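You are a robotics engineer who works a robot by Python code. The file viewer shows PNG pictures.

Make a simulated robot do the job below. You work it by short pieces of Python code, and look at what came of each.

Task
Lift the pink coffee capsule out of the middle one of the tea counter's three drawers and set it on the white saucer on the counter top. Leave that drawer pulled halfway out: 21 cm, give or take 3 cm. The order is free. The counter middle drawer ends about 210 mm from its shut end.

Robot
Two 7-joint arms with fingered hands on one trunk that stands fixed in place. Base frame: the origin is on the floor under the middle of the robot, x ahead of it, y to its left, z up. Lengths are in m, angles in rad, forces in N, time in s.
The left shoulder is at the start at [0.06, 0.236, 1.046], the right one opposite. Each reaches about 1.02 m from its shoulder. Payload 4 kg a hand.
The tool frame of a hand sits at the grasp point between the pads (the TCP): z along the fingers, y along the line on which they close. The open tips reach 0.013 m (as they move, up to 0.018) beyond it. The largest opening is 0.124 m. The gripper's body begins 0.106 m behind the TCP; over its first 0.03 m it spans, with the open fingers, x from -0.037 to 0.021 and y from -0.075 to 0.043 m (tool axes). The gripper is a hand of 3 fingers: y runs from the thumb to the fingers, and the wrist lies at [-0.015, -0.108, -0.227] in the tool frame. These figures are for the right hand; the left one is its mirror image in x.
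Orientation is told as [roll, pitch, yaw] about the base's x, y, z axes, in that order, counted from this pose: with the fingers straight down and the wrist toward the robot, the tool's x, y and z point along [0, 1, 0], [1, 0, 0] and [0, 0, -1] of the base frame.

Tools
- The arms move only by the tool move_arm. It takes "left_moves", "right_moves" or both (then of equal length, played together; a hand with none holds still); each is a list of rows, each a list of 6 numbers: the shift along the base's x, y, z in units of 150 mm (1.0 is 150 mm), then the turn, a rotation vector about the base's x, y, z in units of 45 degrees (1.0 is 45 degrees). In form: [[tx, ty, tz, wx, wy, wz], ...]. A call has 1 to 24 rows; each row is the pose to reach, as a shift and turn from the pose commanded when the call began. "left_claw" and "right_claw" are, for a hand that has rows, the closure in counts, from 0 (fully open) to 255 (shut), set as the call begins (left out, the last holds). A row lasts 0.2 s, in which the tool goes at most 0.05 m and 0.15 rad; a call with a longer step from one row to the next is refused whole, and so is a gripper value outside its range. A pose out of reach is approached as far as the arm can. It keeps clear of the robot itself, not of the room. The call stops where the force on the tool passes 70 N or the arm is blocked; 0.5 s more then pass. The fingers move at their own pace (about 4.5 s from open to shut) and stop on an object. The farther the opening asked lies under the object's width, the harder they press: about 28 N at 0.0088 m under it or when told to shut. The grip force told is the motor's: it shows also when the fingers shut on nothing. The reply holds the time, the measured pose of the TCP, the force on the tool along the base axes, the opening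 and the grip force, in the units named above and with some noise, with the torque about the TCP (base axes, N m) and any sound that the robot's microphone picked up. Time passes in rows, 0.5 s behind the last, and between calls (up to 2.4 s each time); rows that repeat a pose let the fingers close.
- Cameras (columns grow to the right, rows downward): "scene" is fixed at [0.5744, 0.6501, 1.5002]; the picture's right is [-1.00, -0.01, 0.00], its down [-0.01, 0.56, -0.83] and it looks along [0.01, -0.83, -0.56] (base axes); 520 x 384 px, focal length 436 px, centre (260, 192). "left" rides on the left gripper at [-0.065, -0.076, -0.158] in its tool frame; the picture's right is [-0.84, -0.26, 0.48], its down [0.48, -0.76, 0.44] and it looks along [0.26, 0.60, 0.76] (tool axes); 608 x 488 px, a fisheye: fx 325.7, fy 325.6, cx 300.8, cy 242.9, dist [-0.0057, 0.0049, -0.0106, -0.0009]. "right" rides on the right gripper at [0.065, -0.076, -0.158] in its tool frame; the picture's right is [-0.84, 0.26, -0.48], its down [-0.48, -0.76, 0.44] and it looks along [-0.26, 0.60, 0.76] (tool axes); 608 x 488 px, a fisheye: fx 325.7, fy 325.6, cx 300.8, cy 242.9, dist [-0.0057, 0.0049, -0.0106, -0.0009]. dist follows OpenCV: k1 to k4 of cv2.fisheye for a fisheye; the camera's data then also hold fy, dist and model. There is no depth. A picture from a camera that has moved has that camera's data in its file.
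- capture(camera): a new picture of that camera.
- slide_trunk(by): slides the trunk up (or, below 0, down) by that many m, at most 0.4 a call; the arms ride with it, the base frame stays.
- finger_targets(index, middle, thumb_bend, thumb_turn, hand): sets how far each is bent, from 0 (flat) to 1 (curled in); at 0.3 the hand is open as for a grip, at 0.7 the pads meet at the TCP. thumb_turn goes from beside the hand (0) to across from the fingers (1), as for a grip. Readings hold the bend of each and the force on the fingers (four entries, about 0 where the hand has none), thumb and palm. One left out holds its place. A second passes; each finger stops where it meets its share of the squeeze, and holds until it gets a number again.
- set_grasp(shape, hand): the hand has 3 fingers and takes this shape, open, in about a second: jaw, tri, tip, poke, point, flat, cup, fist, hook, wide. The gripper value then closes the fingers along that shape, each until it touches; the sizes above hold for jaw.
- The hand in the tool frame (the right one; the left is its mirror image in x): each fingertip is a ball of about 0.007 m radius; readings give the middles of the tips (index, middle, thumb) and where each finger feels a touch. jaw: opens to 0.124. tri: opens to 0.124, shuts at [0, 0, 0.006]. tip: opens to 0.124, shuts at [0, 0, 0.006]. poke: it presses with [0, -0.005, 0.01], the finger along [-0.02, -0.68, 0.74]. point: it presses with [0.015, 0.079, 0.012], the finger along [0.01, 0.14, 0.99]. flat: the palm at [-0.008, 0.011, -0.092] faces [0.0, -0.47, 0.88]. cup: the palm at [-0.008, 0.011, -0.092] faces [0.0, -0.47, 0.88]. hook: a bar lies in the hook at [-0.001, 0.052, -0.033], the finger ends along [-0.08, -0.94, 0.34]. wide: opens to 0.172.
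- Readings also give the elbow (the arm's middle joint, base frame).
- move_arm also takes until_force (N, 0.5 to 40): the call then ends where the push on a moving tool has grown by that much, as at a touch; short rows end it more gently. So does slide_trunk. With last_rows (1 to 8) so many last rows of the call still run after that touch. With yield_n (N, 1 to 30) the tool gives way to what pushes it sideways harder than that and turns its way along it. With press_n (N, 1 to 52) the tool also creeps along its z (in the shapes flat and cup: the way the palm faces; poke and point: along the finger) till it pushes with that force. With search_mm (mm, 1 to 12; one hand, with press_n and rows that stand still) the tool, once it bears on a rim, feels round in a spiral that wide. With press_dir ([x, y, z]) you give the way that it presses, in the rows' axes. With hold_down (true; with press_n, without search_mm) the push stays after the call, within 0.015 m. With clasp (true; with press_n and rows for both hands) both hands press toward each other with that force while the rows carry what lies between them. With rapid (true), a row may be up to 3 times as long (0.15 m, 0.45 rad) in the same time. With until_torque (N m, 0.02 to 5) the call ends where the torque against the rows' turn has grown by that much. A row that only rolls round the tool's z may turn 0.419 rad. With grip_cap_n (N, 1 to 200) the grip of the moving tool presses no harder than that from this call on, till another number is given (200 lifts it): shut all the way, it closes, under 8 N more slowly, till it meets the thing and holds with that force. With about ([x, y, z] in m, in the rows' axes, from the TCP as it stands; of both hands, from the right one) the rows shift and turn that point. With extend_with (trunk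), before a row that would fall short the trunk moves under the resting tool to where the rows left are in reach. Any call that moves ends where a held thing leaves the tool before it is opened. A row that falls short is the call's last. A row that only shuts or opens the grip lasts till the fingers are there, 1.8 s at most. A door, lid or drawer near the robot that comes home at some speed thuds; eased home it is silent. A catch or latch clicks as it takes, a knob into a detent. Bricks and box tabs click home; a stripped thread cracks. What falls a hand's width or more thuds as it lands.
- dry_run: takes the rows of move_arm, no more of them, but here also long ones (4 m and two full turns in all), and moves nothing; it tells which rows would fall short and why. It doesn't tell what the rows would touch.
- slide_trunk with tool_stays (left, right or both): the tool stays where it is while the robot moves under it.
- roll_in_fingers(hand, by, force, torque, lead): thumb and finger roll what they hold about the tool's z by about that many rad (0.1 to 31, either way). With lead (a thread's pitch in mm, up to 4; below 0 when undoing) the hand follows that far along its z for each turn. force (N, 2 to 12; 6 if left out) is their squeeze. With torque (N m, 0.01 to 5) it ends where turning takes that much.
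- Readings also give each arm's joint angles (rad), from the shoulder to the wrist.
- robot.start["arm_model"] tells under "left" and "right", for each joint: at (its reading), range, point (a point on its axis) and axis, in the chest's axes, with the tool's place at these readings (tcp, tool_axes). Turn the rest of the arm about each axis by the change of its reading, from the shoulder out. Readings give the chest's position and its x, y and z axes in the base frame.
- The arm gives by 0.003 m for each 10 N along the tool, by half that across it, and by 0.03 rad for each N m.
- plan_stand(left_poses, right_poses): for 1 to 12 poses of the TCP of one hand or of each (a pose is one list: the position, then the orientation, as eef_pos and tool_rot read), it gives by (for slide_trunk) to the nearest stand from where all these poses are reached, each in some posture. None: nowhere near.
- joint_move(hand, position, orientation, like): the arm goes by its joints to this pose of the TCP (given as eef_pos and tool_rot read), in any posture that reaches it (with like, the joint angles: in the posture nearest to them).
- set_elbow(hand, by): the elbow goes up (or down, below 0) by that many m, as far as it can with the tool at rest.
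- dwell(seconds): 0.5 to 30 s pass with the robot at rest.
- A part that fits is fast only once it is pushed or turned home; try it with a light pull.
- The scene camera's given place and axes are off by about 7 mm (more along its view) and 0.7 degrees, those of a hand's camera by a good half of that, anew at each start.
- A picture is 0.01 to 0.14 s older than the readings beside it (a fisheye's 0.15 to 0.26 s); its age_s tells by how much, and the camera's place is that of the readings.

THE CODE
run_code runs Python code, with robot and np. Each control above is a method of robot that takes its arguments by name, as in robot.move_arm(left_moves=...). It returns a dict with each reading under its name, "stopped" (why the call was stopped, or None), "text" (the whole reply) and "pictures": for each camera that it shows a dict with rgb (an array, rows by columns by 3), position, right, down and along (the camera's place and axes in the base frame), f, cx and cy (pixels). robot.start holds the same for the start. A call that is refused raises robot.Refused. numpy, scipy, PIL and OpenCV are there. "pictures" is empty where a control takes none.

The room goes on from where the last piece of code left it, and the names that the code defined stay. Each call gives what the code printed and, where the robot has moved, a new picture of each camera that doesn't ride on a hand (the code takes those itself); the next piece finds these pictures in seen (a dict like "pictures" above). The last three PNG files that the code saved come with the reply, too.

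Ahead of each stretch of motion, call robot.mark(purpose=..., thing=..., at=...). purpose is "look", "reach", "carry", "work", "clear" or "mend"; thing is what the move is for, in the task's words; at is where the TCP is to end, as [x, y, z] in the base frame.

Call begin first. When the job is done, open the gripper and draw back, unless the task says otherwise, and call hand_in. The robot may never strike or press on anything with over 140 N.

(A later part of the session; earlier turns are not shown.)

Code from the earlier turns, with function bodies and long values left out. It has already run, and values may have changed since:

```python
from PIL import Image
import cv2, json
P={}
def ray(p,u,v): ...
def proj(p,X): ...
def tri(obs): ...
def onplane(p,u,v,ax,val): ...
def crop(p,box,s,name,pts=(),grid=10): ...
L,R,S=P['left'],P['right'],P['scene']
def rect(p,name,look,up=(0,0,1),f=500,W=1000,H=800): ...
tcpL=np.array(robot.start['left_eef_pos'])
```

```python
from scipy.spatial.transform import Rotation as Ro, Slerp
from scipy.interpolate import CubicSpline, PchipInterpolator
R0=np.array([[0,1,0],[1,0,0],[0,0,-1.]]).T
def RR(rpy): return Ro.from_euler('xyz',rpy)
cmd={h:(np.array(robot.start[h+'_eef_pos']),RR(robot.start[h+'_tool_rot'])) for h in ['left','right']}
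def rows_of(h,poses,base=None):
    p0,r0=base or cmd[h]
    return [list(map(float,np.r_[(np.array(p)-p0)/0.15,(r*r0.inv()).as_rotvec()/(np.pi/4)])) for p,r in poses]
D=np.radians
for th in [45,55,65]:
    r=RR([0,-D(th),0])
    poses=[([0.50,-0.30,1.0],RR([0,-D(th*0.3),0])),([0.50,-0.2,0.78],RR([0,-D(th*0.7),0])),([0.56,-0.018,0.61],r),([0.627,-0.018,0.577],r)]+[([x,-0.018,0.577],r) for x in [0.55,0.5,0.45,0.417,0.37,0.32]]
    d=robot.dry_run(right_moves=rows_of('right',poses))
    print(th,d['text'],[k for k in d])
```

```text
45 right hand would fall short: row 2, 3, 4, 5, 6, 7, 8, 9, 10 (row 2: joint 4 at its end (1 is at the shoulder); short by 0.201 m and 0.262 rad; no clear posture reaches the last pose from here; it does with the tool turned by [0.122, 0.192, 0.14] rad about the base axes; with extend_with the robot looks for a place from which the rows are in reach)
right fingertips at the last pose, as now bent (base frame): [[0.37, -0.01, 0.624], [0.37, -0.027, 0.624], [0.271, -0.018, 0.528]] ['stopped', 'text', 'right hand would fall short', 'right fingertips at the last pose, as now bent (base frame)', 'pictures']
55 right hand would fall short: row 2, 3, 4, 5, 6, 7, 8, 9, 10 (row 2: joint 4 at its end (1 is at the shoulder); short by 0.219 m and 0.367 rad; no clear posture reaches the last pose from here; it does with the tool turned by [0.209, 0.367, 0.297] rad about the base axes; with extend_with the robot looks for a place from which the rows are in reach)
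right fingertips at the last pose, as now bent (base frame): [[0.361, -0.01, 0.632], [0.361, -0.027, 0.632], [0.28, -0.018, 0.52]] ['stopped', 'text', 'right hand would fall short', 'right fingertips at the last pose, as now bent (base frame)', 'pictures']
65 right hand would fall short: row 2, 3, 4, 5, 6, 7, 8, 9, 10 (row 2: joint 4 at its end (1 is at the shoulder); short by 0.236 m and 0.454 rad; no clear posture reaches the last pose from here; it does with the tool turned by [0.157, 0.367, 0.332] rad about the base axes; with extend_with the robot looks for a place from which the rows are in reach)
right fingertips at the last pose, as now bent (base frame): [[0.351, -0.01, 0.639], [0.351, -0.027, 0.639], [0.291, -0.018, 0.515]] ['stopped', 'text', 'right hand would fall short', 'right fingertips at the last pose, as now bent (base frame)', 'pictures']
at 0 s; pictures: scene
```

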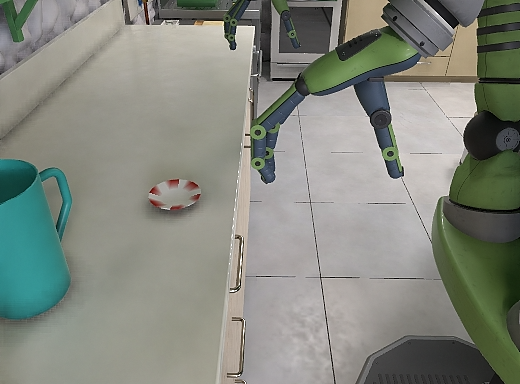

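```python
from scipy.optimize import least_squares
AM=robot.start['arm_model']
CH0=np.array(robot.start['chest position'])
def rod(a,t):
    K=np.array([[0,-a[2],a[1]],[a[2],0,-a[0]],[-a[1],a[0],0]])
    return np.eye(3)+np.sin(t)*K+(1-np.cos(t))*K@K
AX={h:[np.array(a)/np.linalg.norm(a) for a in AM[h]['axis']] for h in AM}
def fk(h,q,dz=0):
    m=AM[h];Rm=np.eye(3);t=np.zeros(3);pts=[];axs=[]
    for i in range(7):
        p=np.array(m['point'][i]);a=AX[h][i]
        pts.append(Rm@p+t);axs.append(Rm@a)
        Ri=rod(a,q[i]-m['at'][i])
        t=t+Rm@(p-Ri@p);Rm=Rm@Ri
    c=CH0+[0,0,dz]
    return Rm@np.array(m['tcp'])+t+c, Rm@np.array(m['tool_axes']).T, np.array(pts)+c, np.array(axs)
def ik(h,p,r,q0,dz=0,it=100,marg=0.03):
    lim=np.array(AM[h]['range']);q=np.array(q0,float);Rt=r.as_matrix()@R0
    for k in range(it):
        x,Rm,pts,axs=fk(h,q,dz)
        e=np.r_[np.array(p)-x,0.3*Ro.from_matrix(Rt@Rm.T).as_rotvec()]
        if np.linalg.norm(e)<3e-4: break
        J=np.r_[np.cross(axs,x-pts).T,0.3*axs.T]
        dq=J.T@np.linalg.solve(J@J.T+1e-4*np.eye(6),e)
        act=((q<=lim[:,0]+marg)&(dq<0))|((q>=lim[:,1]-marg)&(dq>0))
        if act.any():
            J[:,act]=0;dq=J.T@np.linalg.solve(J@J.T+1e-4*np.eye(6),e)
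        dq*=min(1,0.4/np.abs(dq).max())
        q=np.clip(q+dq,lim[:,0]+marg,lim[:,1]-marg)
    return q,np.linalg.norm(e)
np.set_printoptions(precision=3,suppress=True,linewidth=200)
q0=np.array(robot.start['right_joint angles'])
for q4 in [0.5,1,1.5,2,2.3,2.56]:
    q=q0.copy();q[3]=q4;f=fk('right',q);print(q4,np.linalg.norm(f[2][5]-f[2][1]))
rng=np.random.default_rng(0)
def sols(h,p,r,dz,n=40):
    lim=np.array(AM[h]['range']);out=[]
    for i in range(n):
        q,e=ik(h,p,r,rng.uniform(lim[:,0],lim[:,1]),dz,it=60)
        if e<1e-3 and q[5]>-9: out.append(q)
    return sorted(out,key=lambda q:q[0])
for dz in [0,-0.2,-0.4]:
  for x in [0.627,0.417]:
    print('dz',dz,'x',x)
    ss=sols('right',[x,-0.018,0.577],RR([0,-D(55),0]),dz)
    for q in ss[::max(1,len(ss)//8)]: print('  ',q,'elbow',fk('right',q,dz)[2][3])
```

```text
0.5 0.7645267599907392
1 0.7126342562713904
1.5 0.6165046545834172
2 0.4821564447664177
2.3 0.3866408077744687
2.56 0.2968847320474527
dz 0 x 0.627
   [-0.941  1.984 -0.595  1.687  0.97  -1.408  0.415] elbow [0.285 0.083 0.961]
   [-0.887  1.952 -0.56   1.687  0.923 -1.459  0.378] elbow [0.302 0.073 0.969]
   [-0.744  1.877 -0.461  1.687 -2.35   1.583 -2.871] elbow [0.344 0.039 0.984]
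   [ 0.459  1.871  0.452  1.688 -0.575 -1.735 -0.95 ] elbow [ 0.4   -0.323  0.853]
   [ 0.653  1.975  0.585  1.688 -0.777 -1.596 -1.124] elbow [ 0.354 -0.357  0.804]
   [ 0.728  2.023  0.634  1.688 -0.85  -1.531 -1.185] elbow [ 0.333 -0.365  0.784]
   [0.737 2.029 0.639 1.687 2.283 1.524 1.95 ] elbow [ 0.331 -0.366  0.782]
   [0.738 2.029 0.64  1.687 2.282 1.522 1.949] elbow [ 0.33  -0.366  0.781]
dz 0 x 0.417
   [-1.176  2.029 -0.212  1.99   1.254 -1.715  0.549] elbow [0.199 0.128 0.955]
   [-1.175  2.029 -0.212  1.99   1.253 -1.715  0.549] elbow [0.199 0.128 0.955]
   [-1.175  2.029 -0.212  1.99   1.253 -1.715  0.549] elbow [0.199 0.128 0.955]
   [-1.11   2.017 -0.198  1.99   1.212 -1.776  0.527] elbow [0.22  0.119 0.956]
dz -0.2 x 0.627
   [-1.548  2.029 -1.004  2.134 -2.238  0.818 -2.188] elbow [0.102 0.156 0.782]
   [-1.3    1.717 -0.833  2.134  0.877 -1.142  0.64 ] elbow [0.193 0.138 0.893]
   [-0.95   1.425 -0.544  2.134  0.726 -1.492  0.296] elbow [0.309 0.049 0.976]
   [-0.812  1.353 -0.423  2.134 -2.492  1.596 -2.972] elbow [0.345 0.006 0.989]
   [-0.442  1.258 -0.093  2.134 -2.728  1.797  2.972] elbow [ 0.415 -0.111  0.982]
   [-0.434  1.257 -0.085  2.134 -2.734  1.8    2.964] elbow [ 0.416 -0.114  0.982]
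   [-0.335  1.254  0.003  2.134 -2.805  1.836  2.869] elbow [ 0.429 -0.145  0.972]
   [ 0.439  1.543  0.686  2.134 -0.36  -1.825 -1.168] elbow [ 0.432 -0.367  0.778]
   [ 0.863  2.018  0.999  2.134 -0.742 -1.467 -1.734] elbow [ 0.313 -0.399  0.583]
   [ 0.871  2.029  1.004  2.134 -0.748 -1.457 -1.745] elbow [ 0.31  -0.398  0.58 ]
dz -0.2 x 0.417
   [-2.213  1.947 -0.546  2.485 -1.766  0.649 -2.292] elbow [-0.137  0.105  0.782]
   [-1.918  1.785 -0.492  2.485 -1.789  0.985 -2.388] elbow [-0.051  0.147  0.86 ]
   [-1.677  1.668 -0.415  2.485 -1.829  1.257 -2.461] elbow [0.035 0.158 0.91 ]
   [-1.352  1.55  -0.278  2.485 -1.908  1.605 -2.568] elbow [0.158 0.137 0.951]
   [-1.28   1.529 -0.244  2.486  1.211 -1.678  0.546] elbow [0.184 0.128 0.956]
   [-1.086  1.492 -0.147  2.485  1.141 -1.871  0.465] elbow [0.252 0.096 0.96 ]
   [-1.078  1.491 -0.144  2.485 -2.004  1.878 -2.68 ] elbow [0.255 0.095 0.959]
   [-1.036  1.485 -0.122  2.485  1.12  -1.919  0.441] elbow [0.268 0.086 0.959]
   [-0.988  1.48  -0.097  2.485  1.098 -1.964  0.416] elbow [0.284 0.076 0.957]
   [-0.975  1.479 -0.091  2.485 -2.05   1.976 -2.731] elbow [0.288 0.074 0.957]
   [-0.974  1.479 -0.09   2.485 -2.05   1.977 -2.732] elbow [0.288 0.074 0.957]
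dz -0.4 x 0.627
   [-1.67   1.924 -1.458  2.324  0.182 -0.667  1.439] elbow [0.063 0.164 0.641]
   [-1.482  1.28  -1.106  2.324  0.579 -0.956  0.518] elbow [0.13  0.089 0.868]
   [-1.199  0.935 -0.755  2.324  0.614 -1.214  0.097] elbow [ 0.208 -0.023  0.951]
   [-0.105  0.792  0.449  2.324 -2.753  1.656  2.472] elbow [ 0.365 -0.276  0.902]
   [ 0.079  0.876  0.655  2.324 -2.832  1.714  2.312] elbow [ 0.387 -0.316  0.862]
   [ 0.185  0.949  0.777  2.324  0.249 -1.746 -0.944] elbow [ 0.399 -0.34   0.83 ]
   [ 0.344  1.112  0.967  2.324  0.124 -1.787 -1.168] elbow [ 0.416 -0.376  0.761]
   [0.623 1.821 1.409 2.324 2.81  1.699 1.16 ] elbow [ 0.395 -0.38   0.482]
   [0.641 1.955 1.472 2.324 2.745 1.649 1.027] elbow [ 0.379 -0.36   0.439]
   [0.648 2.024 1.505 2.324 2.714 1.619 0.959] elbow [ 0.369 -0.348  0.418]
dz -0.4 x 0.417
at 0 s; pictures: none, as the robot has not moved
```

```python
beta=D(55)
nB=np.array([-np.sin(beta/2),0,np.cos(beta/2)])
RB=Ro.from_rotvec(nB*(np.pi-1e-4))
def ease(n,a=0.12):
    t=np.linspace(0,1,2001);v=np.minimum(1,np.minimum(t,1-t)/a);s=np.cumsum(v);s=(s-s[0])/(s[-1]-s[0])
    return np.interp(np.arange(1,n+1)/n,t,s)
H=np.array([0.627,-0.018,0.577])
zB=np.array([np.sin(beta),0,-np.cos(beta)])
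pre=H-0.10*zB
p0=cmd['right'][0];p1=pre+[0,0,0.4]
c1=np.array([0.55,-0.15,1.17])
ph1=[((1-s)**2*p0+2*s*(1-s)*c1+s*s*p1,Ro.from_rotvec(nB*(np.pi-0.01)*s)*cmd['right'][1]) for s in ease(24,0.11)]
q=q0.copy()
for p,r in ph1[1::2]:
    q,e=ik('right',p,r,q,0);f=fk('right',q);print(p,q,round(e,4),'elb',f[2][3],'wr',f[2][5])
for x in [0.627,0.55,0.48,0.417,0.35,0.3,0.25]:
    q,e=ik('right',[x,H[1],H[2]],RB,q,-0.4);f=fk('right',q,-0.4);print(x,q,round(e,4),'elb',f[2][3],'wr',f[2][5])
rows=rows_of('right',ph1)
print(np.array(rows)[[0,1,12,22,23]])
print(robot.dry_run(right_moves=rows)['text'])
ps=ph1[1::2]+[([x,H[1],H[2]+0.4],ph1[-1][1]) for x in [0.627,0.55,0.48,0.417,0.38,0.35,0.32,0.29,0.26]]
print(robot.dry_run(right_moves=rows_of('right',ps))['text'])
```

```text
[ 0.573 -0.313  1.214] [-0.053 -0.006  0.068  1.669 -0.437  0.889  0.063] 0.0003 elb [ 0.097 -0.368  1.421] wr [ 0.468 -0.327  1.442]
[ 0.569 -0.282  1.204] [-0.09   0.003  0.104  1.712 -0.443  0.875 -0.139] 0.0 elb [ 0.1   -0.365  1.422] wr [ 0.467 -0.292  1.434]
[ 0.565 -0.251  1.192] [-0.127  0.02   0.141  1.754 -0.449  0.865 -0.348] 0.0 elb [ 0.106 -0.361  1.423] wr [ 0.464 -0.256  1.423]
[ 0.561 -0.22   1.179] [-0.161  0.042  0.179  1.795 -0.46   0.859 -0.553] 0.0 elb [ 0.114 -0.356  1.423] wr [ 0.461 -0.22   1.41 ]
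[ 0.558 -0.19   1.164] [-0.192  0.071  0.218  1.834 -0.476  0.858 -0.754] 0.0 elb [ 0.124 -0.351  1.423] wr [ 0.457 -0.185  1.395]
[ 0.555 -0.161  1.148] [-0.219  0.106  0.257  1.872 -0.5    0.86  -0.949] 0.0 elb [ 0.136 -0.344  1.423] wr [ 0.452 -0.151  1.377]
[ 0.552 -0.132  1.13 ] [-0.243  0.147  0.295  1.907 -0.535  0.866 -1.14 ] 0.0 elb [ 0.15  -0.337  1.422] wr [ 0.447 -0.119  1.358]
[ 0.55  -0.105  1.111] [-0.264  0.194  0.332  1.94  -0.581  0.874 -1.324] 0.0 elb [ 0.166 -0.328  1.42 ] wr [ 0.44  -0.088  1.336]
[ 0.548 -0.078  1.09 ] [-0.282  0.247  0.366  1.97  -0.639  0.885 -1.503] 0.0 elb [ 0.184 -0.317  1.417] wr [ 0.434 -0.06   1.313]
[ 0.547 -0.052  1.067] [-0.299  0.306  0.395  1.996 -0.71   0.899 -1.677] 0.0 elb [ 0.204 -0.306  1.413] wr [ 0.428 -0.034  1.288]
[ 0.545 -0.027  1.044] [-0.314  0.368  0.418  2.016 -0.789  0.914 -1.841] 0.0 elb [ 0.223 -0.293  1.406] wr [ 0.422 -0.011  1.262]
[ 0.545 -0.018  1.034] [-0.32   0.394  0.424  2.022 -0.823  0.921 -1.905] 0.0 elb [ 0.231 -0.287  1.404] wr [ 0.42  -0.003  1.252]
0.627 [-0.273  0.59   0.353  1.867 -0.924  0.859 -1.958] 0.0003 elb [ 0.299 -0.266  0.965] wr [ 0.503 -0.003  0.795]
0.55 [-0.329  0.475  0.366  2.079 -0.938  0.815 -1.809] 0.0001 elb [ 0.259 -0.274  0.991] wr [ 0.426 -0.003  0.795]
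0.48 [-0.393  0.382  0.395  2.247 -0.934  0.792 -1.675] 0.0001 elb [ 0.223 -0.279  1.009] wr [ 0.356 -0.003  0.795]
0.417 [-0.461  0.309  0.439  2.376 -0.908  0.785 -1.555] 0.0001 elb [ 0.192 -0.283  1.021] wr [ 0.293 -0.003  0.795]
0.35 [-0.549  0.244  0.507  2.489 -0.847  0.79  -1.43 ] 0.0002 elb [ 0.161 -0.286  1.029] wr [ 0.226 -0.003  0.795]
0.3 [-0.706  0.207  0.488  2.536 -0.749  0.803 -1.365] 0.0047 elb [ 0.137 -0.283  1.035] wr [0.179 0.002 0.798]
0.25 [-1.087  0.186  0.253  2.536 -0.587  0.825 -1.35 ] 0.0171 elb [ 0.103 -0.271  1.042] wr [0.133 0.016 0.804]
[[-0.003  0.021 -0.006 -0.017  0.     0.032]
 [-0.012  0.083 -0.023 -0.066  0.     0.126]
 [-0.143  1.196 -0.523 -1.007  0.     1.935]
 [-0.2    2.038 -1.206 -1.825 -0.     3.506]
 [-0.2    2.053 -1.222 -1.841  0.     3.537]]
every row is in reach
right fingertips at the last pose, as now bent (base frame): [[0.508, -0.025, 0.976], [0.508, -0.008, 0.976], [0.584, -0.018, 1.091]]
right hand would fall short: row 21 (row 21: joint 4 at its end (1 is at the shoulder); short by 0.021 m and 0.0 rad; the last pose is in reach with the trunk moved by -0.05 m; with extend_with the robot looks for a place from which the rows are in reach)
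right fingertips at the last pose, as now bent (base frame): [[0.222, -0.025, 0.919], [0.223, -0.008, 0.919], [0.299, -0.018, 1.034]]
at 0 s; pictures: scene
```

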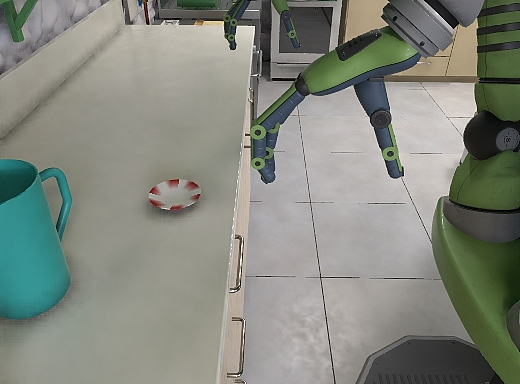

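```python
def go(h,poses,**kw):
    global last
    r=robot.move_arm(**{h+'_moves':rows_of(h,poses)},**kw)
    if r['stopped'] is None: cmd[h]=(np.array(poses[-1][0],float),poses[-1][1])
    else: cmd[h]=(np.array(r[h+'_eef_pos']),RR(r[h+'_tool_rot']))
    last=r
    return r
def show(r,h='right'):
    print('\n'.join(l for l in r['text'].split('\n') if not l.startswith('left_' if h=='right' else 'right_')));print('stopped:',r['stopped'])
def snap(c,name=None,s=2):
    p=robot.capture(camera=c)['pictures'][c]
    if name:
        im=Image.fromarray(p['rgb']);im.resize((im.width*s,im.height*s),Image.LANCZOS).save(name)
    return p
robot.mark(purpose='reach',thing='handle of the middle drawer',at=[0.627,-0.018,0.577])
r=go('right',ph1,right_claw=183);show(r)
if r['stopped'] is None and np.linalg.norm(np.array(r['right_eef_pos'])-p1)<0.01:
    r=robot.slide_trunk(by=-0.4);print(r['text'])
    R1=snap('right','a.png');L1=snap('left','b.png')
```

```text
time_s: 6.0
right_eef_pos: [0.5436, -0.0176, 1.0354]
right_tool_rot: [-0.01, 0.961, 3.121]
right_wrist_force: [-0.6, -0.5, 0.5]
right_torque: [0.01, 0.02, 0.0]
right_finger_gap: 0.0358
right_finger_force: 0.0
right_shape: jaw
right_bend: [0.59, 0.59, 0.59, 1.0]
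right_finger forces: [0.1, 0.1, 0.0, 0.1, 0.0, 0.0]
right_fingertips: [[0.0081, 0.0246, 0.0054], [-0.0091, 0.0245, 0.0052], [0.0001, -0.0254, 0.0075]]
right_joint angles: [-0.321, 0.387, 0.429, 2.025, -0.817, 0.927, -1.902]
right_elbow: [0.2301, -0.288, 1.4044]
right joints allow a turn about the tool's z of: [2.269, -2.269]
trunk travel left (down, up): [-0.409, 0.181]
chest position: [0.0014, -0.0003, 1.0461]
chest axes: [[1.0, 0.0, -0.0012], [0.0, 1.0, -0.0005], [0.0012, 0.0005, 1.0]]
stopped: None
time_s: 11.7
left_eef_pos: [0.4956, 0.2388, 0.8455]
left_tool_rot: [0.0, 0.001, 0.0]
left_wrist_force: [-0.2, 0.0, -0.1]
left_torque: [0.0, 0.0, 0.01]
left_finger_gap: 0.1237
left_finger_force: 0.0
left_shape: jaw
left_bend: [0.3, 0.3, 0.3, 0.98]
left_finger forces: [0.1, 0.0, 0.0, 0.0, 0.0, 0.0]
left_fingertips: [[-0.0083, 0.0692, 0.0054], [0.0085, 0.0695, 0.0052], [0.0007, -0.0684, 0.002]]
left_joint angles: [-0.094, -0.157, 0.241, 1.806, -0.532, 0.998, 0.405]
left_elbow: [0.0369, 0.3633, 1.0257]
right_eef_pos: [0.5425, -0.0189, 0.6356]
right_tool_rot: [-0.01, 0.961, 3.121]
right_wrist_force: [-0.4, -0.9, -0.1]
right_torque: [0.01, -0.02, -0.05]
right_finger_gap: 0.0358
right_finger_force: 0.0
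right_shape: jaw
right_bend: [0.59, 0.59, 0.59, 1.0]
right_finger forces: [0.1, 0.1, 0.0, 0.1, 0.1, 0.0]
right_fingertips: [[0.0081, 0.0246, 0.0054], [-0.0091, 0.0245, 0.0052], [0.0001, -0.0254, 0.0075]]
right_joint angles: [-0.321, 0.386, 0.429, 2.025, -0.815, 0.927, -1.906]
right_elbow: [0.2283, -0.2885, 1.004]
trunk travel left (down, up): [-0.009, 0.581]
chest position: [0.0005, 0.0013, 0.6459]
chest axes: [[1.0, 0.0, -0.0012], [0.0, 1.0, -0.0005], [0.0012, 0.0005, 1.0]]
at 12 s; pictures: scene, a.png, b.png
```

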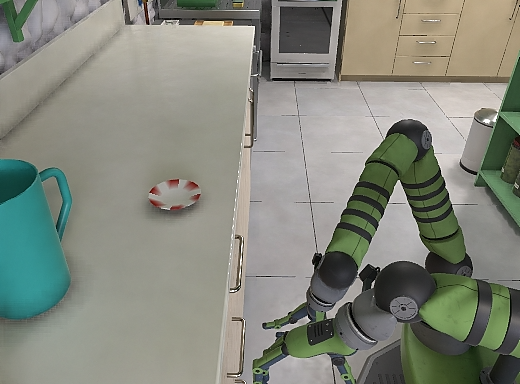

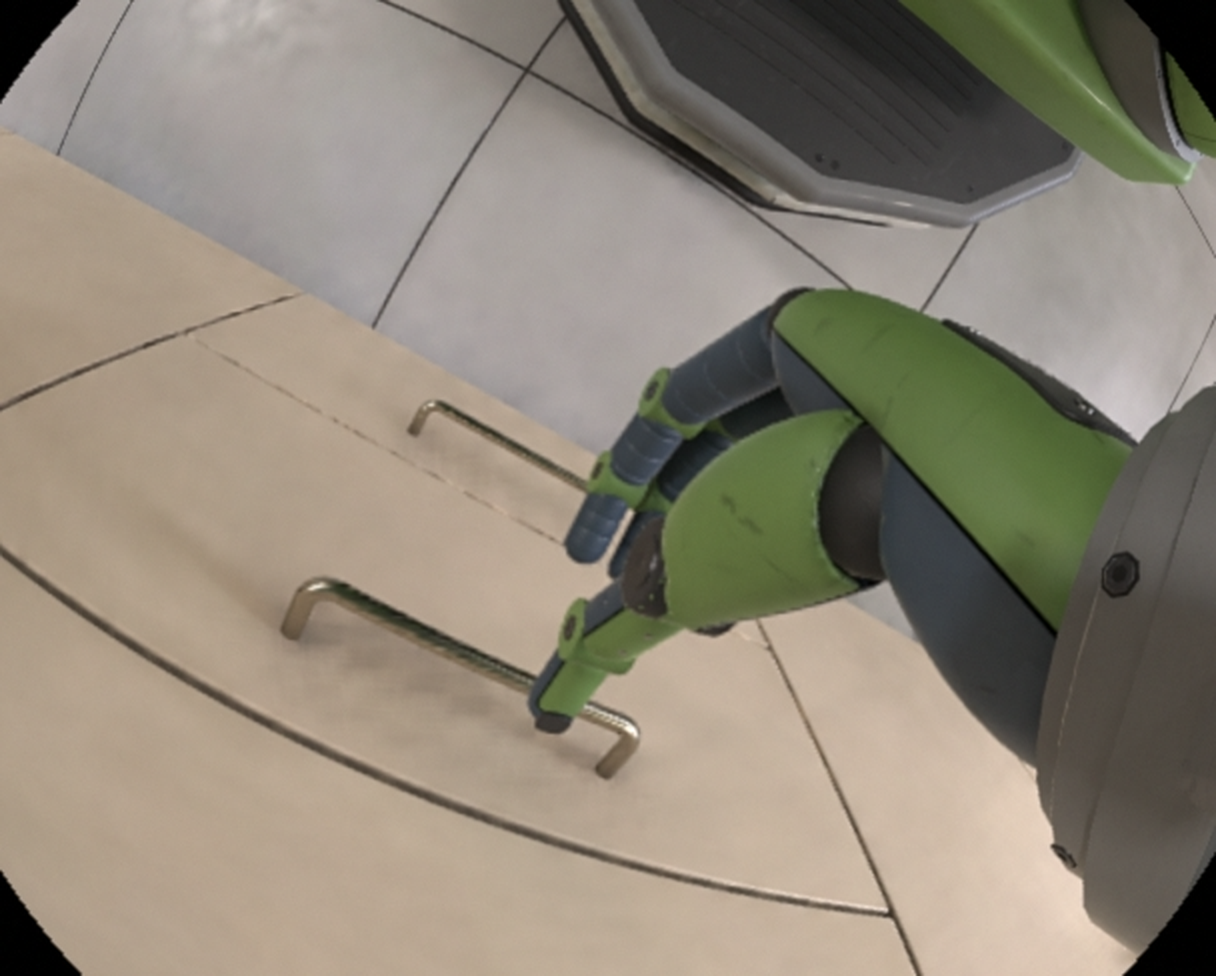

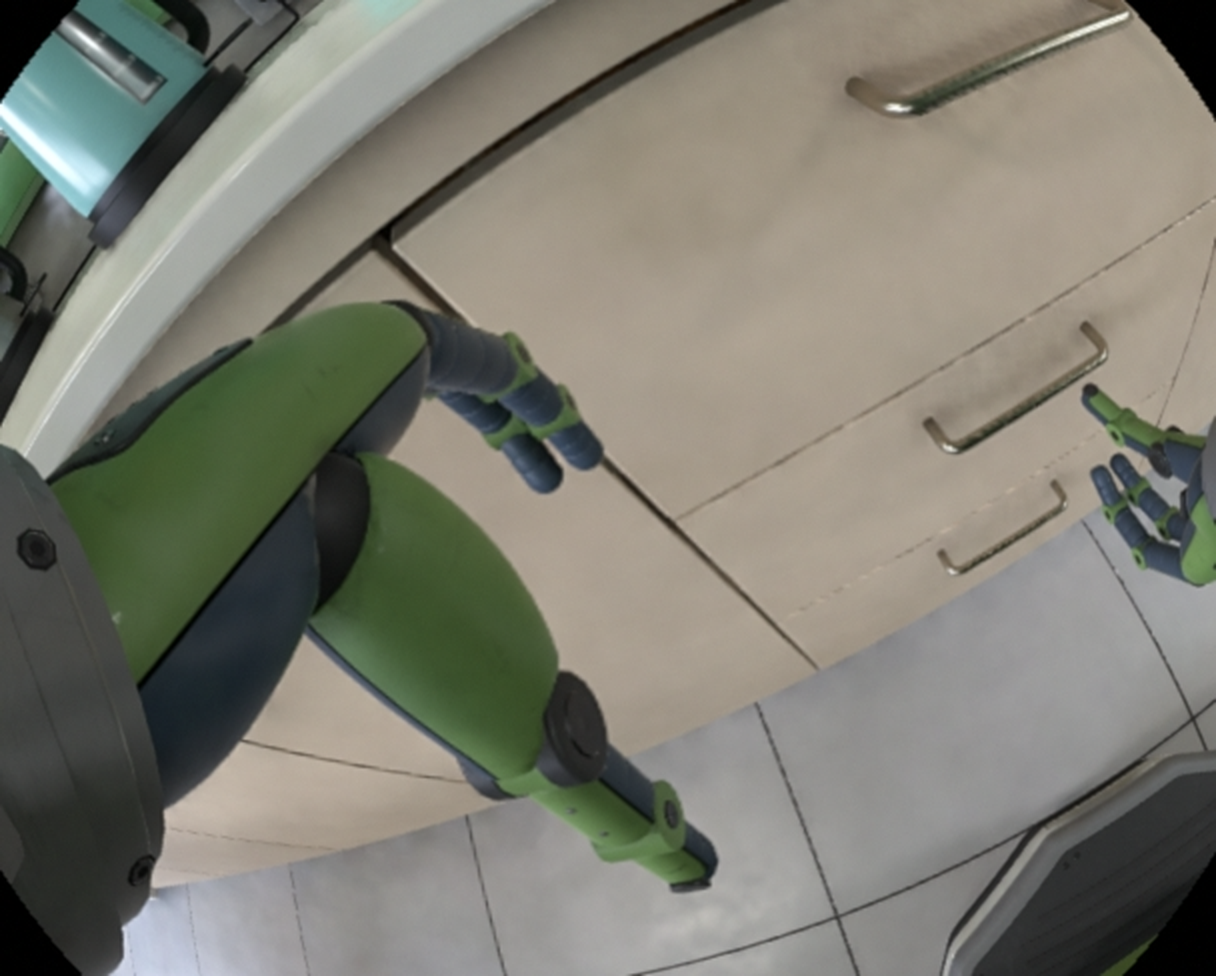

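```python
last=r
cmd['right']=(np.array(r['right_eef_pos']),cmd['right'][1]);cmd['left']=(np.array(r['left_eef_pos']),cmd['left'][1])
def tips(r,h='right'):
    return np.array(r[h+'_eef_pos'])+(RR(r[h+'_tool_rot']).as_matrix()@R0@np.array(r[h+'_fingertips']).T).T
pts=[[0.658,0.062,0.577],[0.627,0.062,0.577],[0.627,-0.098,0.577],[0.658,-0.098,0.577]]+list(tips(r))
crop(R1,(125,245,335,400),6,'a.png',[proj(R1,x) for x in pts])
crop(L1,(445,145,595,265),8,'b.png',[proj(L1,x) for x in pts])
print([proj(R1,x) for x in pts]);print([proj(L1,x) for x in pts])
```

```text
[array([298.675, 395.327]), array([316.445, 376.241]), array([152.277, 301.834]), array([141.844, 327.037]), array([288.597, 274.469]), array([311.66 , 286.818]), array([274.608, 354.037])]
[array([461.003, 207.625]), array([471.981, 222.939]), array([551.418, 172.625]), array([539.077, 159.481]), array([561.201, 230.764]), array([551.878, 237.204]), array([548.052, 199.009])]
at 12 s; pictures: a.png, b.png
```

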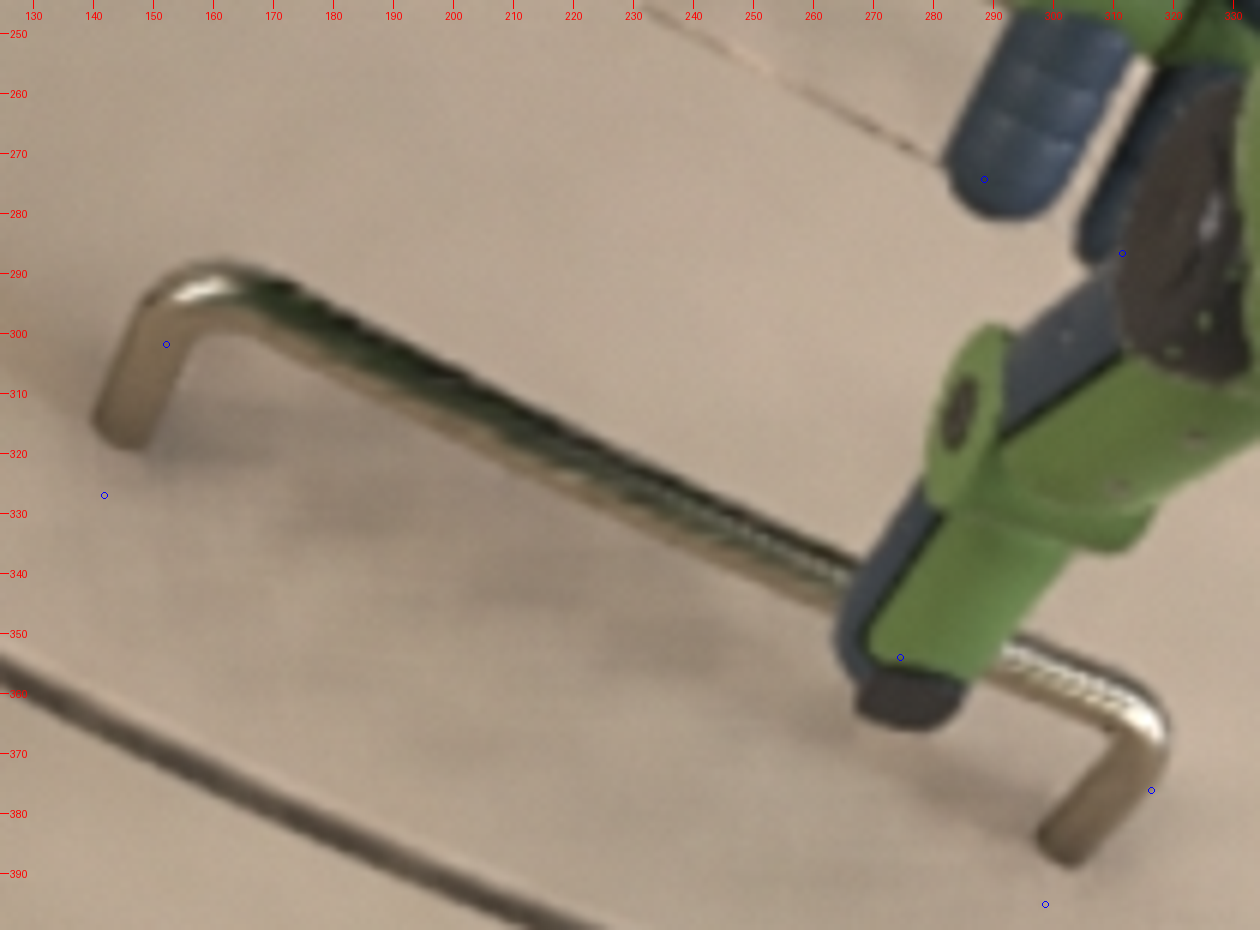

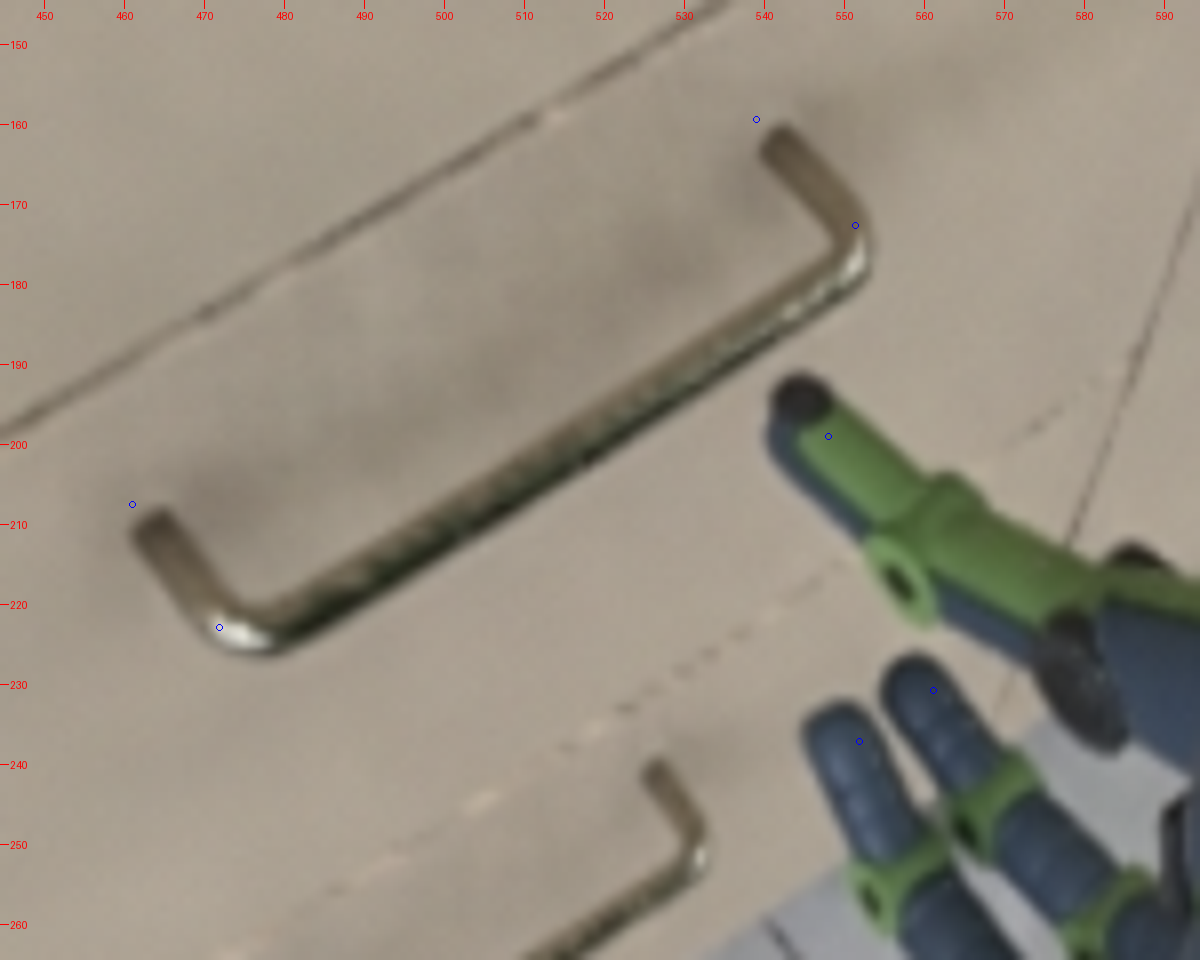

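```python
S1=seen['scene'];st=robot.start;r1=r
def multi(items,name,s=8,w=24,cols=5):
    ims=[]
    for p,uv in items:
        u,v=int(round(uv[0])),int(round(uv[1]))
        crop(p,(u-w,v-w,u+w,v+w),s,'/tmp/t.bmp',[uv]);ims.append(Image.open('/tmp/t.bmp').copy())
    W=2*w*s;out=Image.new('RGB',(W*min(cols,len(ims)),W*((len(ims)+cols-1)//cols)))
    for i,m in enumerate(ims): out.paste(m,(W*(i%cols),W*(i//cols)))
    out.save(name)
it=[(R,proj(R,x)) for x in tips(st)]+[(L,proj(L,x)) for x in tips(st,'left')]+[(S,proj(S,x)) for x in tips(st,'left')[1:]]+[(S,proj(S,x)) for x in tips(st)[[0,2]]]
print([u for _,u in it])
multi(it,'a.png',s=8,w=20,cols=4)
it=[(L,(433.5,442)),(L1,(417.5,458.5)),(L,(564,370.5)),(L1,(597,360)),(R,(104.5,433)),(R1,(263.5,35)),(L1,(339,260.5)),(R1,(445.5,456.5)),(R1,(207,216)),(L1,(470,277)),(L1,(427,43.5)),(S,(320.5,276.5))]
multi(it,'b.png',s=8,w=20,cols=4)
for p,uv in it[:6]+it[-1:]: print(onplane(p,*uv,2,0))
```

```text
[array([308.674, 226.12 ]), array([330.368, 237.935]), array([258.822, 430.856]), array([291.194, 226.211]), array([271.375, 237.544]), array([339.459, 432.713]), array([272.344, 182.317]), array([396.711, 176.971]), array([235.121,  52.873]), array([296.964,  50.449])]
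[0.307 0.384 0.   ]
[0.306 0.384 0.   ]
[ 0.311 -0.219  0.   ]
[ 0.302 -0.218  0.   ]
[ 0.309 -0.221  0.   ]
[ 0.299 -0.217  0.   ]
[ 0.309 -0.841  0.   ]
at 12 s; pictures: a.png, b.png
```

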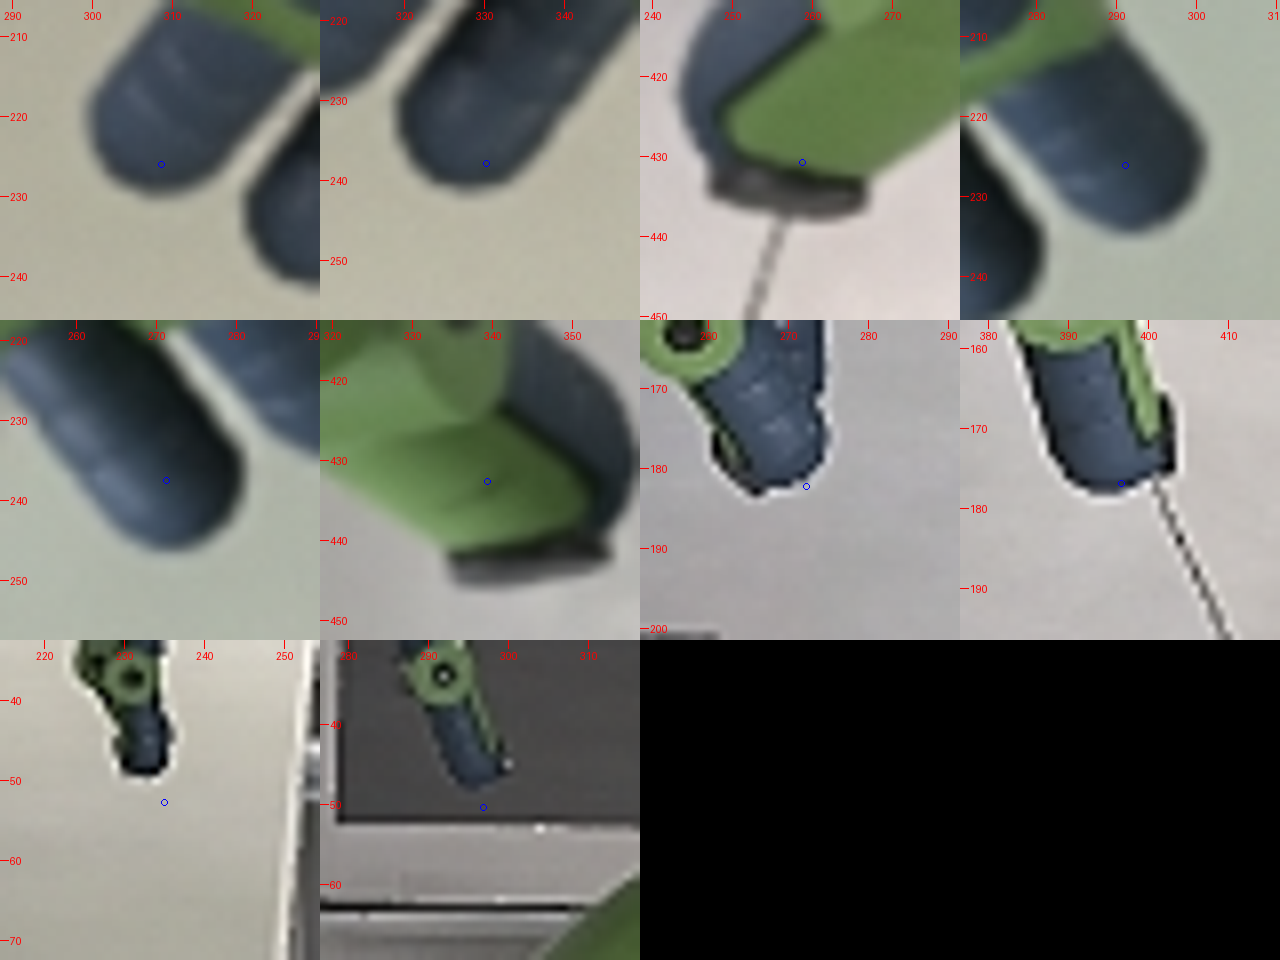

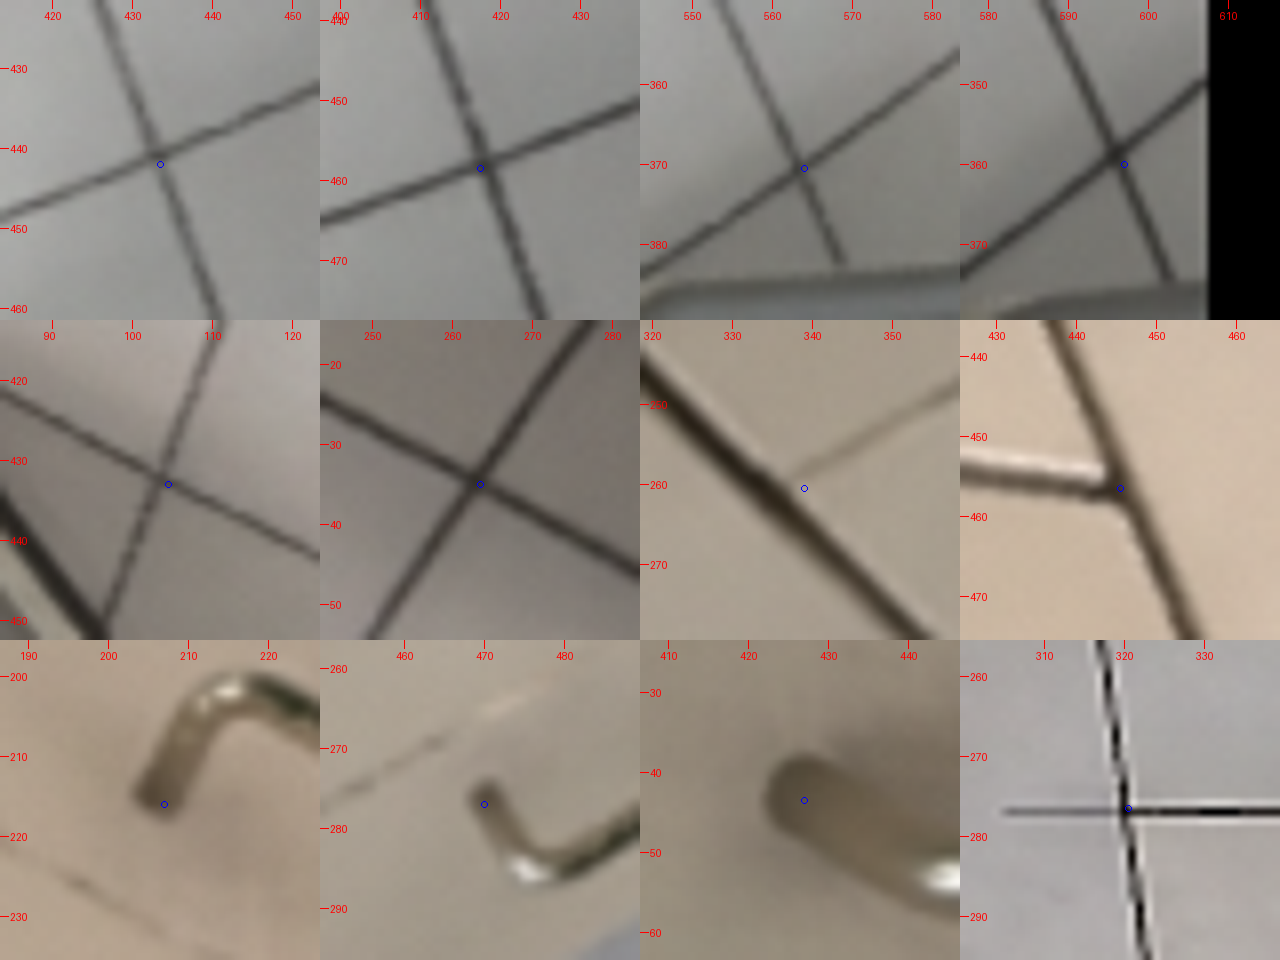

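```python
for p in (L,L1):p['cam']=0
for p in (R,R1):p['cam']=1
S['cam']=2
def corr(p,c):
    M=np.array([p['right'],p['down'],p['along']]).T
    M2=M@Ro.from_rotvec(c[3:6]).as_matrix()
    q=dict(p);q['position']=p['position']+M@c[:3];q['right'],q['down'],q['along']=M2.T
    return q
OBS={
'tf+':[(L,467.5,245),(R,22,213),(L1,427,43.5)],
'tf-':[(L,535,202.5),(R,88.5,258.5)],
'mf+':[(L,470.5,292),(R,48.5,271.3),(S,226.5,375),(L1,463.2,210),(R1,301.4,385.8)],
'mf-':[(L,521,261.3),(R,98.8,304.5),(S,231.3,318.5),(L1,541.5,162),(R1,144.7,316)],
'mc+':[(L,476.3,302.3),(R,42.7,282.5),(S,240.3,375),(L1,474.7,226.3),(R1,319.8,365.5)],
'mc-':[(L,526.8,271.3),(R,93.3,315.5),(S,243.5,318.5),(L1,554.3,176),(R1,155.8,289.3)],
'bf+':[(L,471.3,317),(R,65.5,302.7),(L1,469.8,275.5)],
'bf-':[(L,511,293.3),(R,105.3,327.6),(L1,526.3,240.5),(R1,205.7,215.7)],
'fl1':[(L,433.2,441.2),(L1,418,457.7)],
'fl2':[(L,563.7,370.3),(L1,596,359),(R,103.7,432.5),(R1,263.2,34.8)],
's1':[(L,473,109),(R,126.5,136.5),(S,148,192.5)],
's2':[(L,512,113),(R,134,174),(S,178.6,178.3)],
's3':[(L,510.5,145),(R,84.5,181.5),(S,200.3,193.3)],
's4':[(L,467,139),(R,81,142),(S,169.5,209.7)],
'tj':[(L1,335.3,260.7),(R1,445.7,456.7)],
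}
tR0,tL0,tR1=tips(st),tips(st,'left'),tips(r1)
KN=[(R,tR0[0],309,220.5,2),(R,tR0[1],328.5,231.5,2),(L,tL0[0],291.7,225.3,2),(L,tL0[1],271.8,237,2),
(R1,tR1[0],292,271.5,2),(L1,tR1[0],558.8,230.5,1.5),(L1,tR1[1],549.5,236.7,1.5),(L1,tR1[2],544.5,198,1.5),
(S,tL0[1],268,176.5,1.5),(S,tL0[2],395,172,1.5),(S,tR0[0],232.5,46.7,1.5),(S,tR0[2],296,45.3,1.5)]
def BA():
    names=list(OBS);X0=np.array([tri(OBS[n])[0] for n in names])
    def res(v):
        c=v[:18].reshape(3,6);X=v[18:].reshape(-1,3);o=[]
        for n,x in zip(names,X):
            for p,u,w in OBS[n]: o+=list((proj(corr(p,c[p['cam']]),x)-[u,w])/0.7)
            if n.startswith('fl'): o.append(x[2]/0.002)
        for p,x,u,w,s in KN: o+=list((proj(corr(p,c[p['cam']]),x)-[u,w])/s)
        o+=list((c/np.array([[.003]*3+[.006]*3]*2+[[.006]*3+[.01]*3])).ravel())
        return np.array(o)
    s=least_squares(res,np.r_[np.zeros(18),X0.ravel()],x_scale=0.005)
    cov=np.linalg.inv(s.jac.T@s.jac);sd=np.sqrt(np.diag(cov))
    print('rms',np.sqrt(np.mean(s.fun**2)),np.abs(s.fun).max());print(s.x[:18].reshape(3,6)*1000)
    for i,n in enumerate(names): print(n,(s.x[18+3*i:21+3*i]*1000).round(1),(sd[18+3*i:21+3*i]*1000).round(1))
    return s.x[:18].reshape(3,6),dict(zip(names,s.x[18:].reshape(-1,3)))
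C,XP=BA()
```

```text
rms 0.4950049628351347 1.443768319936936
[[-1.574 -1.09  -1.715 -7.262  5.135 -1.395]
 [-0.275  2.157 -3.026 -2.312 -1.134 -4.328]
 [ 2.303  3.347  6.316 -6.259  3.866 -7.357]]
tf+ [652.5  59.9 854.1] [1.3 0.9 1.4]
tf- [652.8 -99.9 858.2] [1.5 1.  2.8]
mf+ [651.2  60.9 575.4] [1.2 0.8 1.7]
mf- [650.9 -99.2 576.5] [1.3 0.8 2. ]
mc+ [619.1  60.5 575.4] [1.1 0.8 1.7]
mc- [619.3 -99.5 576.1] [1.2 0.8 2. ]
bf+ [649.6  60.7 296.5] [2.3 1.4 6.5]
bf- [649.8 -99.4 298.1] [1.9 1.1 4.9]
fl1 [298.6 380.1  -0. ] [2.8 2.3 2. ]
fl2 [ 301.  -220.6   -0.1] [1.5 1.8 2. ]
s1 [804.  -69.3 993.5] [1.4 1.1 1.6]
s2 [ 752.1 -121.2  993.9] [1.3 1.  1.6]
s3 [699.5 -69.3 993.2] [1.1 1.  1.5]
s4 [752.5 -16.8 992.2] [1.3 1.  1.6]
tj [651.4 259.5 627.4] [1.6 1.5 2.1]
at 12 s; pictures: none, as the robot has not moved
```

```python
H=np.array([0.6192,-0.0195,0.5757])
def line(h,p,r=None,n=8,a=0.35):
    p0,r0=cmd[h];r=r0 if r is None else r
    w=(r*r0.inv()).as_rotvec()
    return [(p0+(np.array(p)-p0)*s,Ro.from_rotvec(w*s)*r0) for s in ease(n,a)]
robot.mark(purpose='reach',thing='handle of the middle drawer',at=list(H))
r=go('right',line('right',H,RB,n=7),right_claw=198);show(r)
if r['stopped'] is None and np.linalg.norm(r['right_wrist_force'])<4:
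    r=go('right',[cmd['right']],right_claw=255);show(r)
R2=snap('right','a.png');L2=snap('left');crop(L2,(445,135,605,265),7,'b.png')
```

```text
time_s: 13.6
right_eef_pos: [0.6188, -0.0182, 0.5759]
right_tool_rot: [0.01, 0.956, -3.139]
right_wrist_force: [0.2, 0.8, -0.1]
right_torque: [-0.02, -0.01, -0.02]
right_finger_gap: 0.027
right_finger_force: 0.0
right_shape: jaw
right_bend: [0.61, 0.61, 0.62, 1.0]
right_finger forces: [0.0, 0.1, 0.1, 0.0, 0.1, 0.1]
right_fingertips: [[0.0073, 0.0216, 0.0047], [-0.0089, 0.0206, 0.0051], [-0.0002, -0.0206, 0.0082]]
right_joint angles: [-0.281, 0.578, 0.351, 1.888, -0.925, 0.859, -1.941]
right_elbow: [0.2932, -0.2645, 0.9715]
right joints allow a turn about the tool's z of: [6.283, -3.491]
trunk travel left (down, up): [-0.009, 0.581]
chest position: [0.0006, 0.0013, 0.6459]
chest axes: [[1.0, 0.0, -0.0015], [0.0, 1.0, -0.0005], [0.0015, 0.0005, 1.0]]
stopped: None
time_s: 15.5
right_eef_pos: [0.6203, -0.0181, 0.575]
right_tool_rot: [0.0, 0.957, 3.141]
right_wrist_force: [2.2, 0.9, 0.1]
right_mean force: [0.68, 0.18, 0.19]
right_torque: [0.21, 0.0, 0.01]
right_finger_gap: 0.0029
right_finger_force: 28.4
right_shape: jaw
right_bend: [0.69, 0.7, 0.65, 1.0]
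right_finger forces: [21.8, 9.4, 0.1, 0.0, 32.7, 0.0]
right_fingertips: [[0.0146, 0.0053, 0.0053], [-0.0081, 0.0048, 0.0065], [0.0, -0.0141, 0.0079]]
right_touch: [[0.0136, 0.0016, 0.0015], [-0.0081, 0.0018, 0.0022], [0.0005, -0.0056, -0.003]]
right_joint angles: [-0.279, 0.578, 0.353, 1.887, -0.925, 0.855, -1.943]
right_elbow: [0.2946, -0.267, 0.9672]
right joints allow a turn about the tool's z of: [6.283, -3.491]
trunk travel left (down, up): [-0.009, 0.581]
chest position: [0.0008, 0.0014, 0.6459]
chest axes: [[1.0, 0.0001, -0.0016], [-0.0001, 1.0, -0.0006], [0.0016, 0.0006, 1.0]]
stopped: None
at 16 s; pictures: scene, a.png, b.png
```

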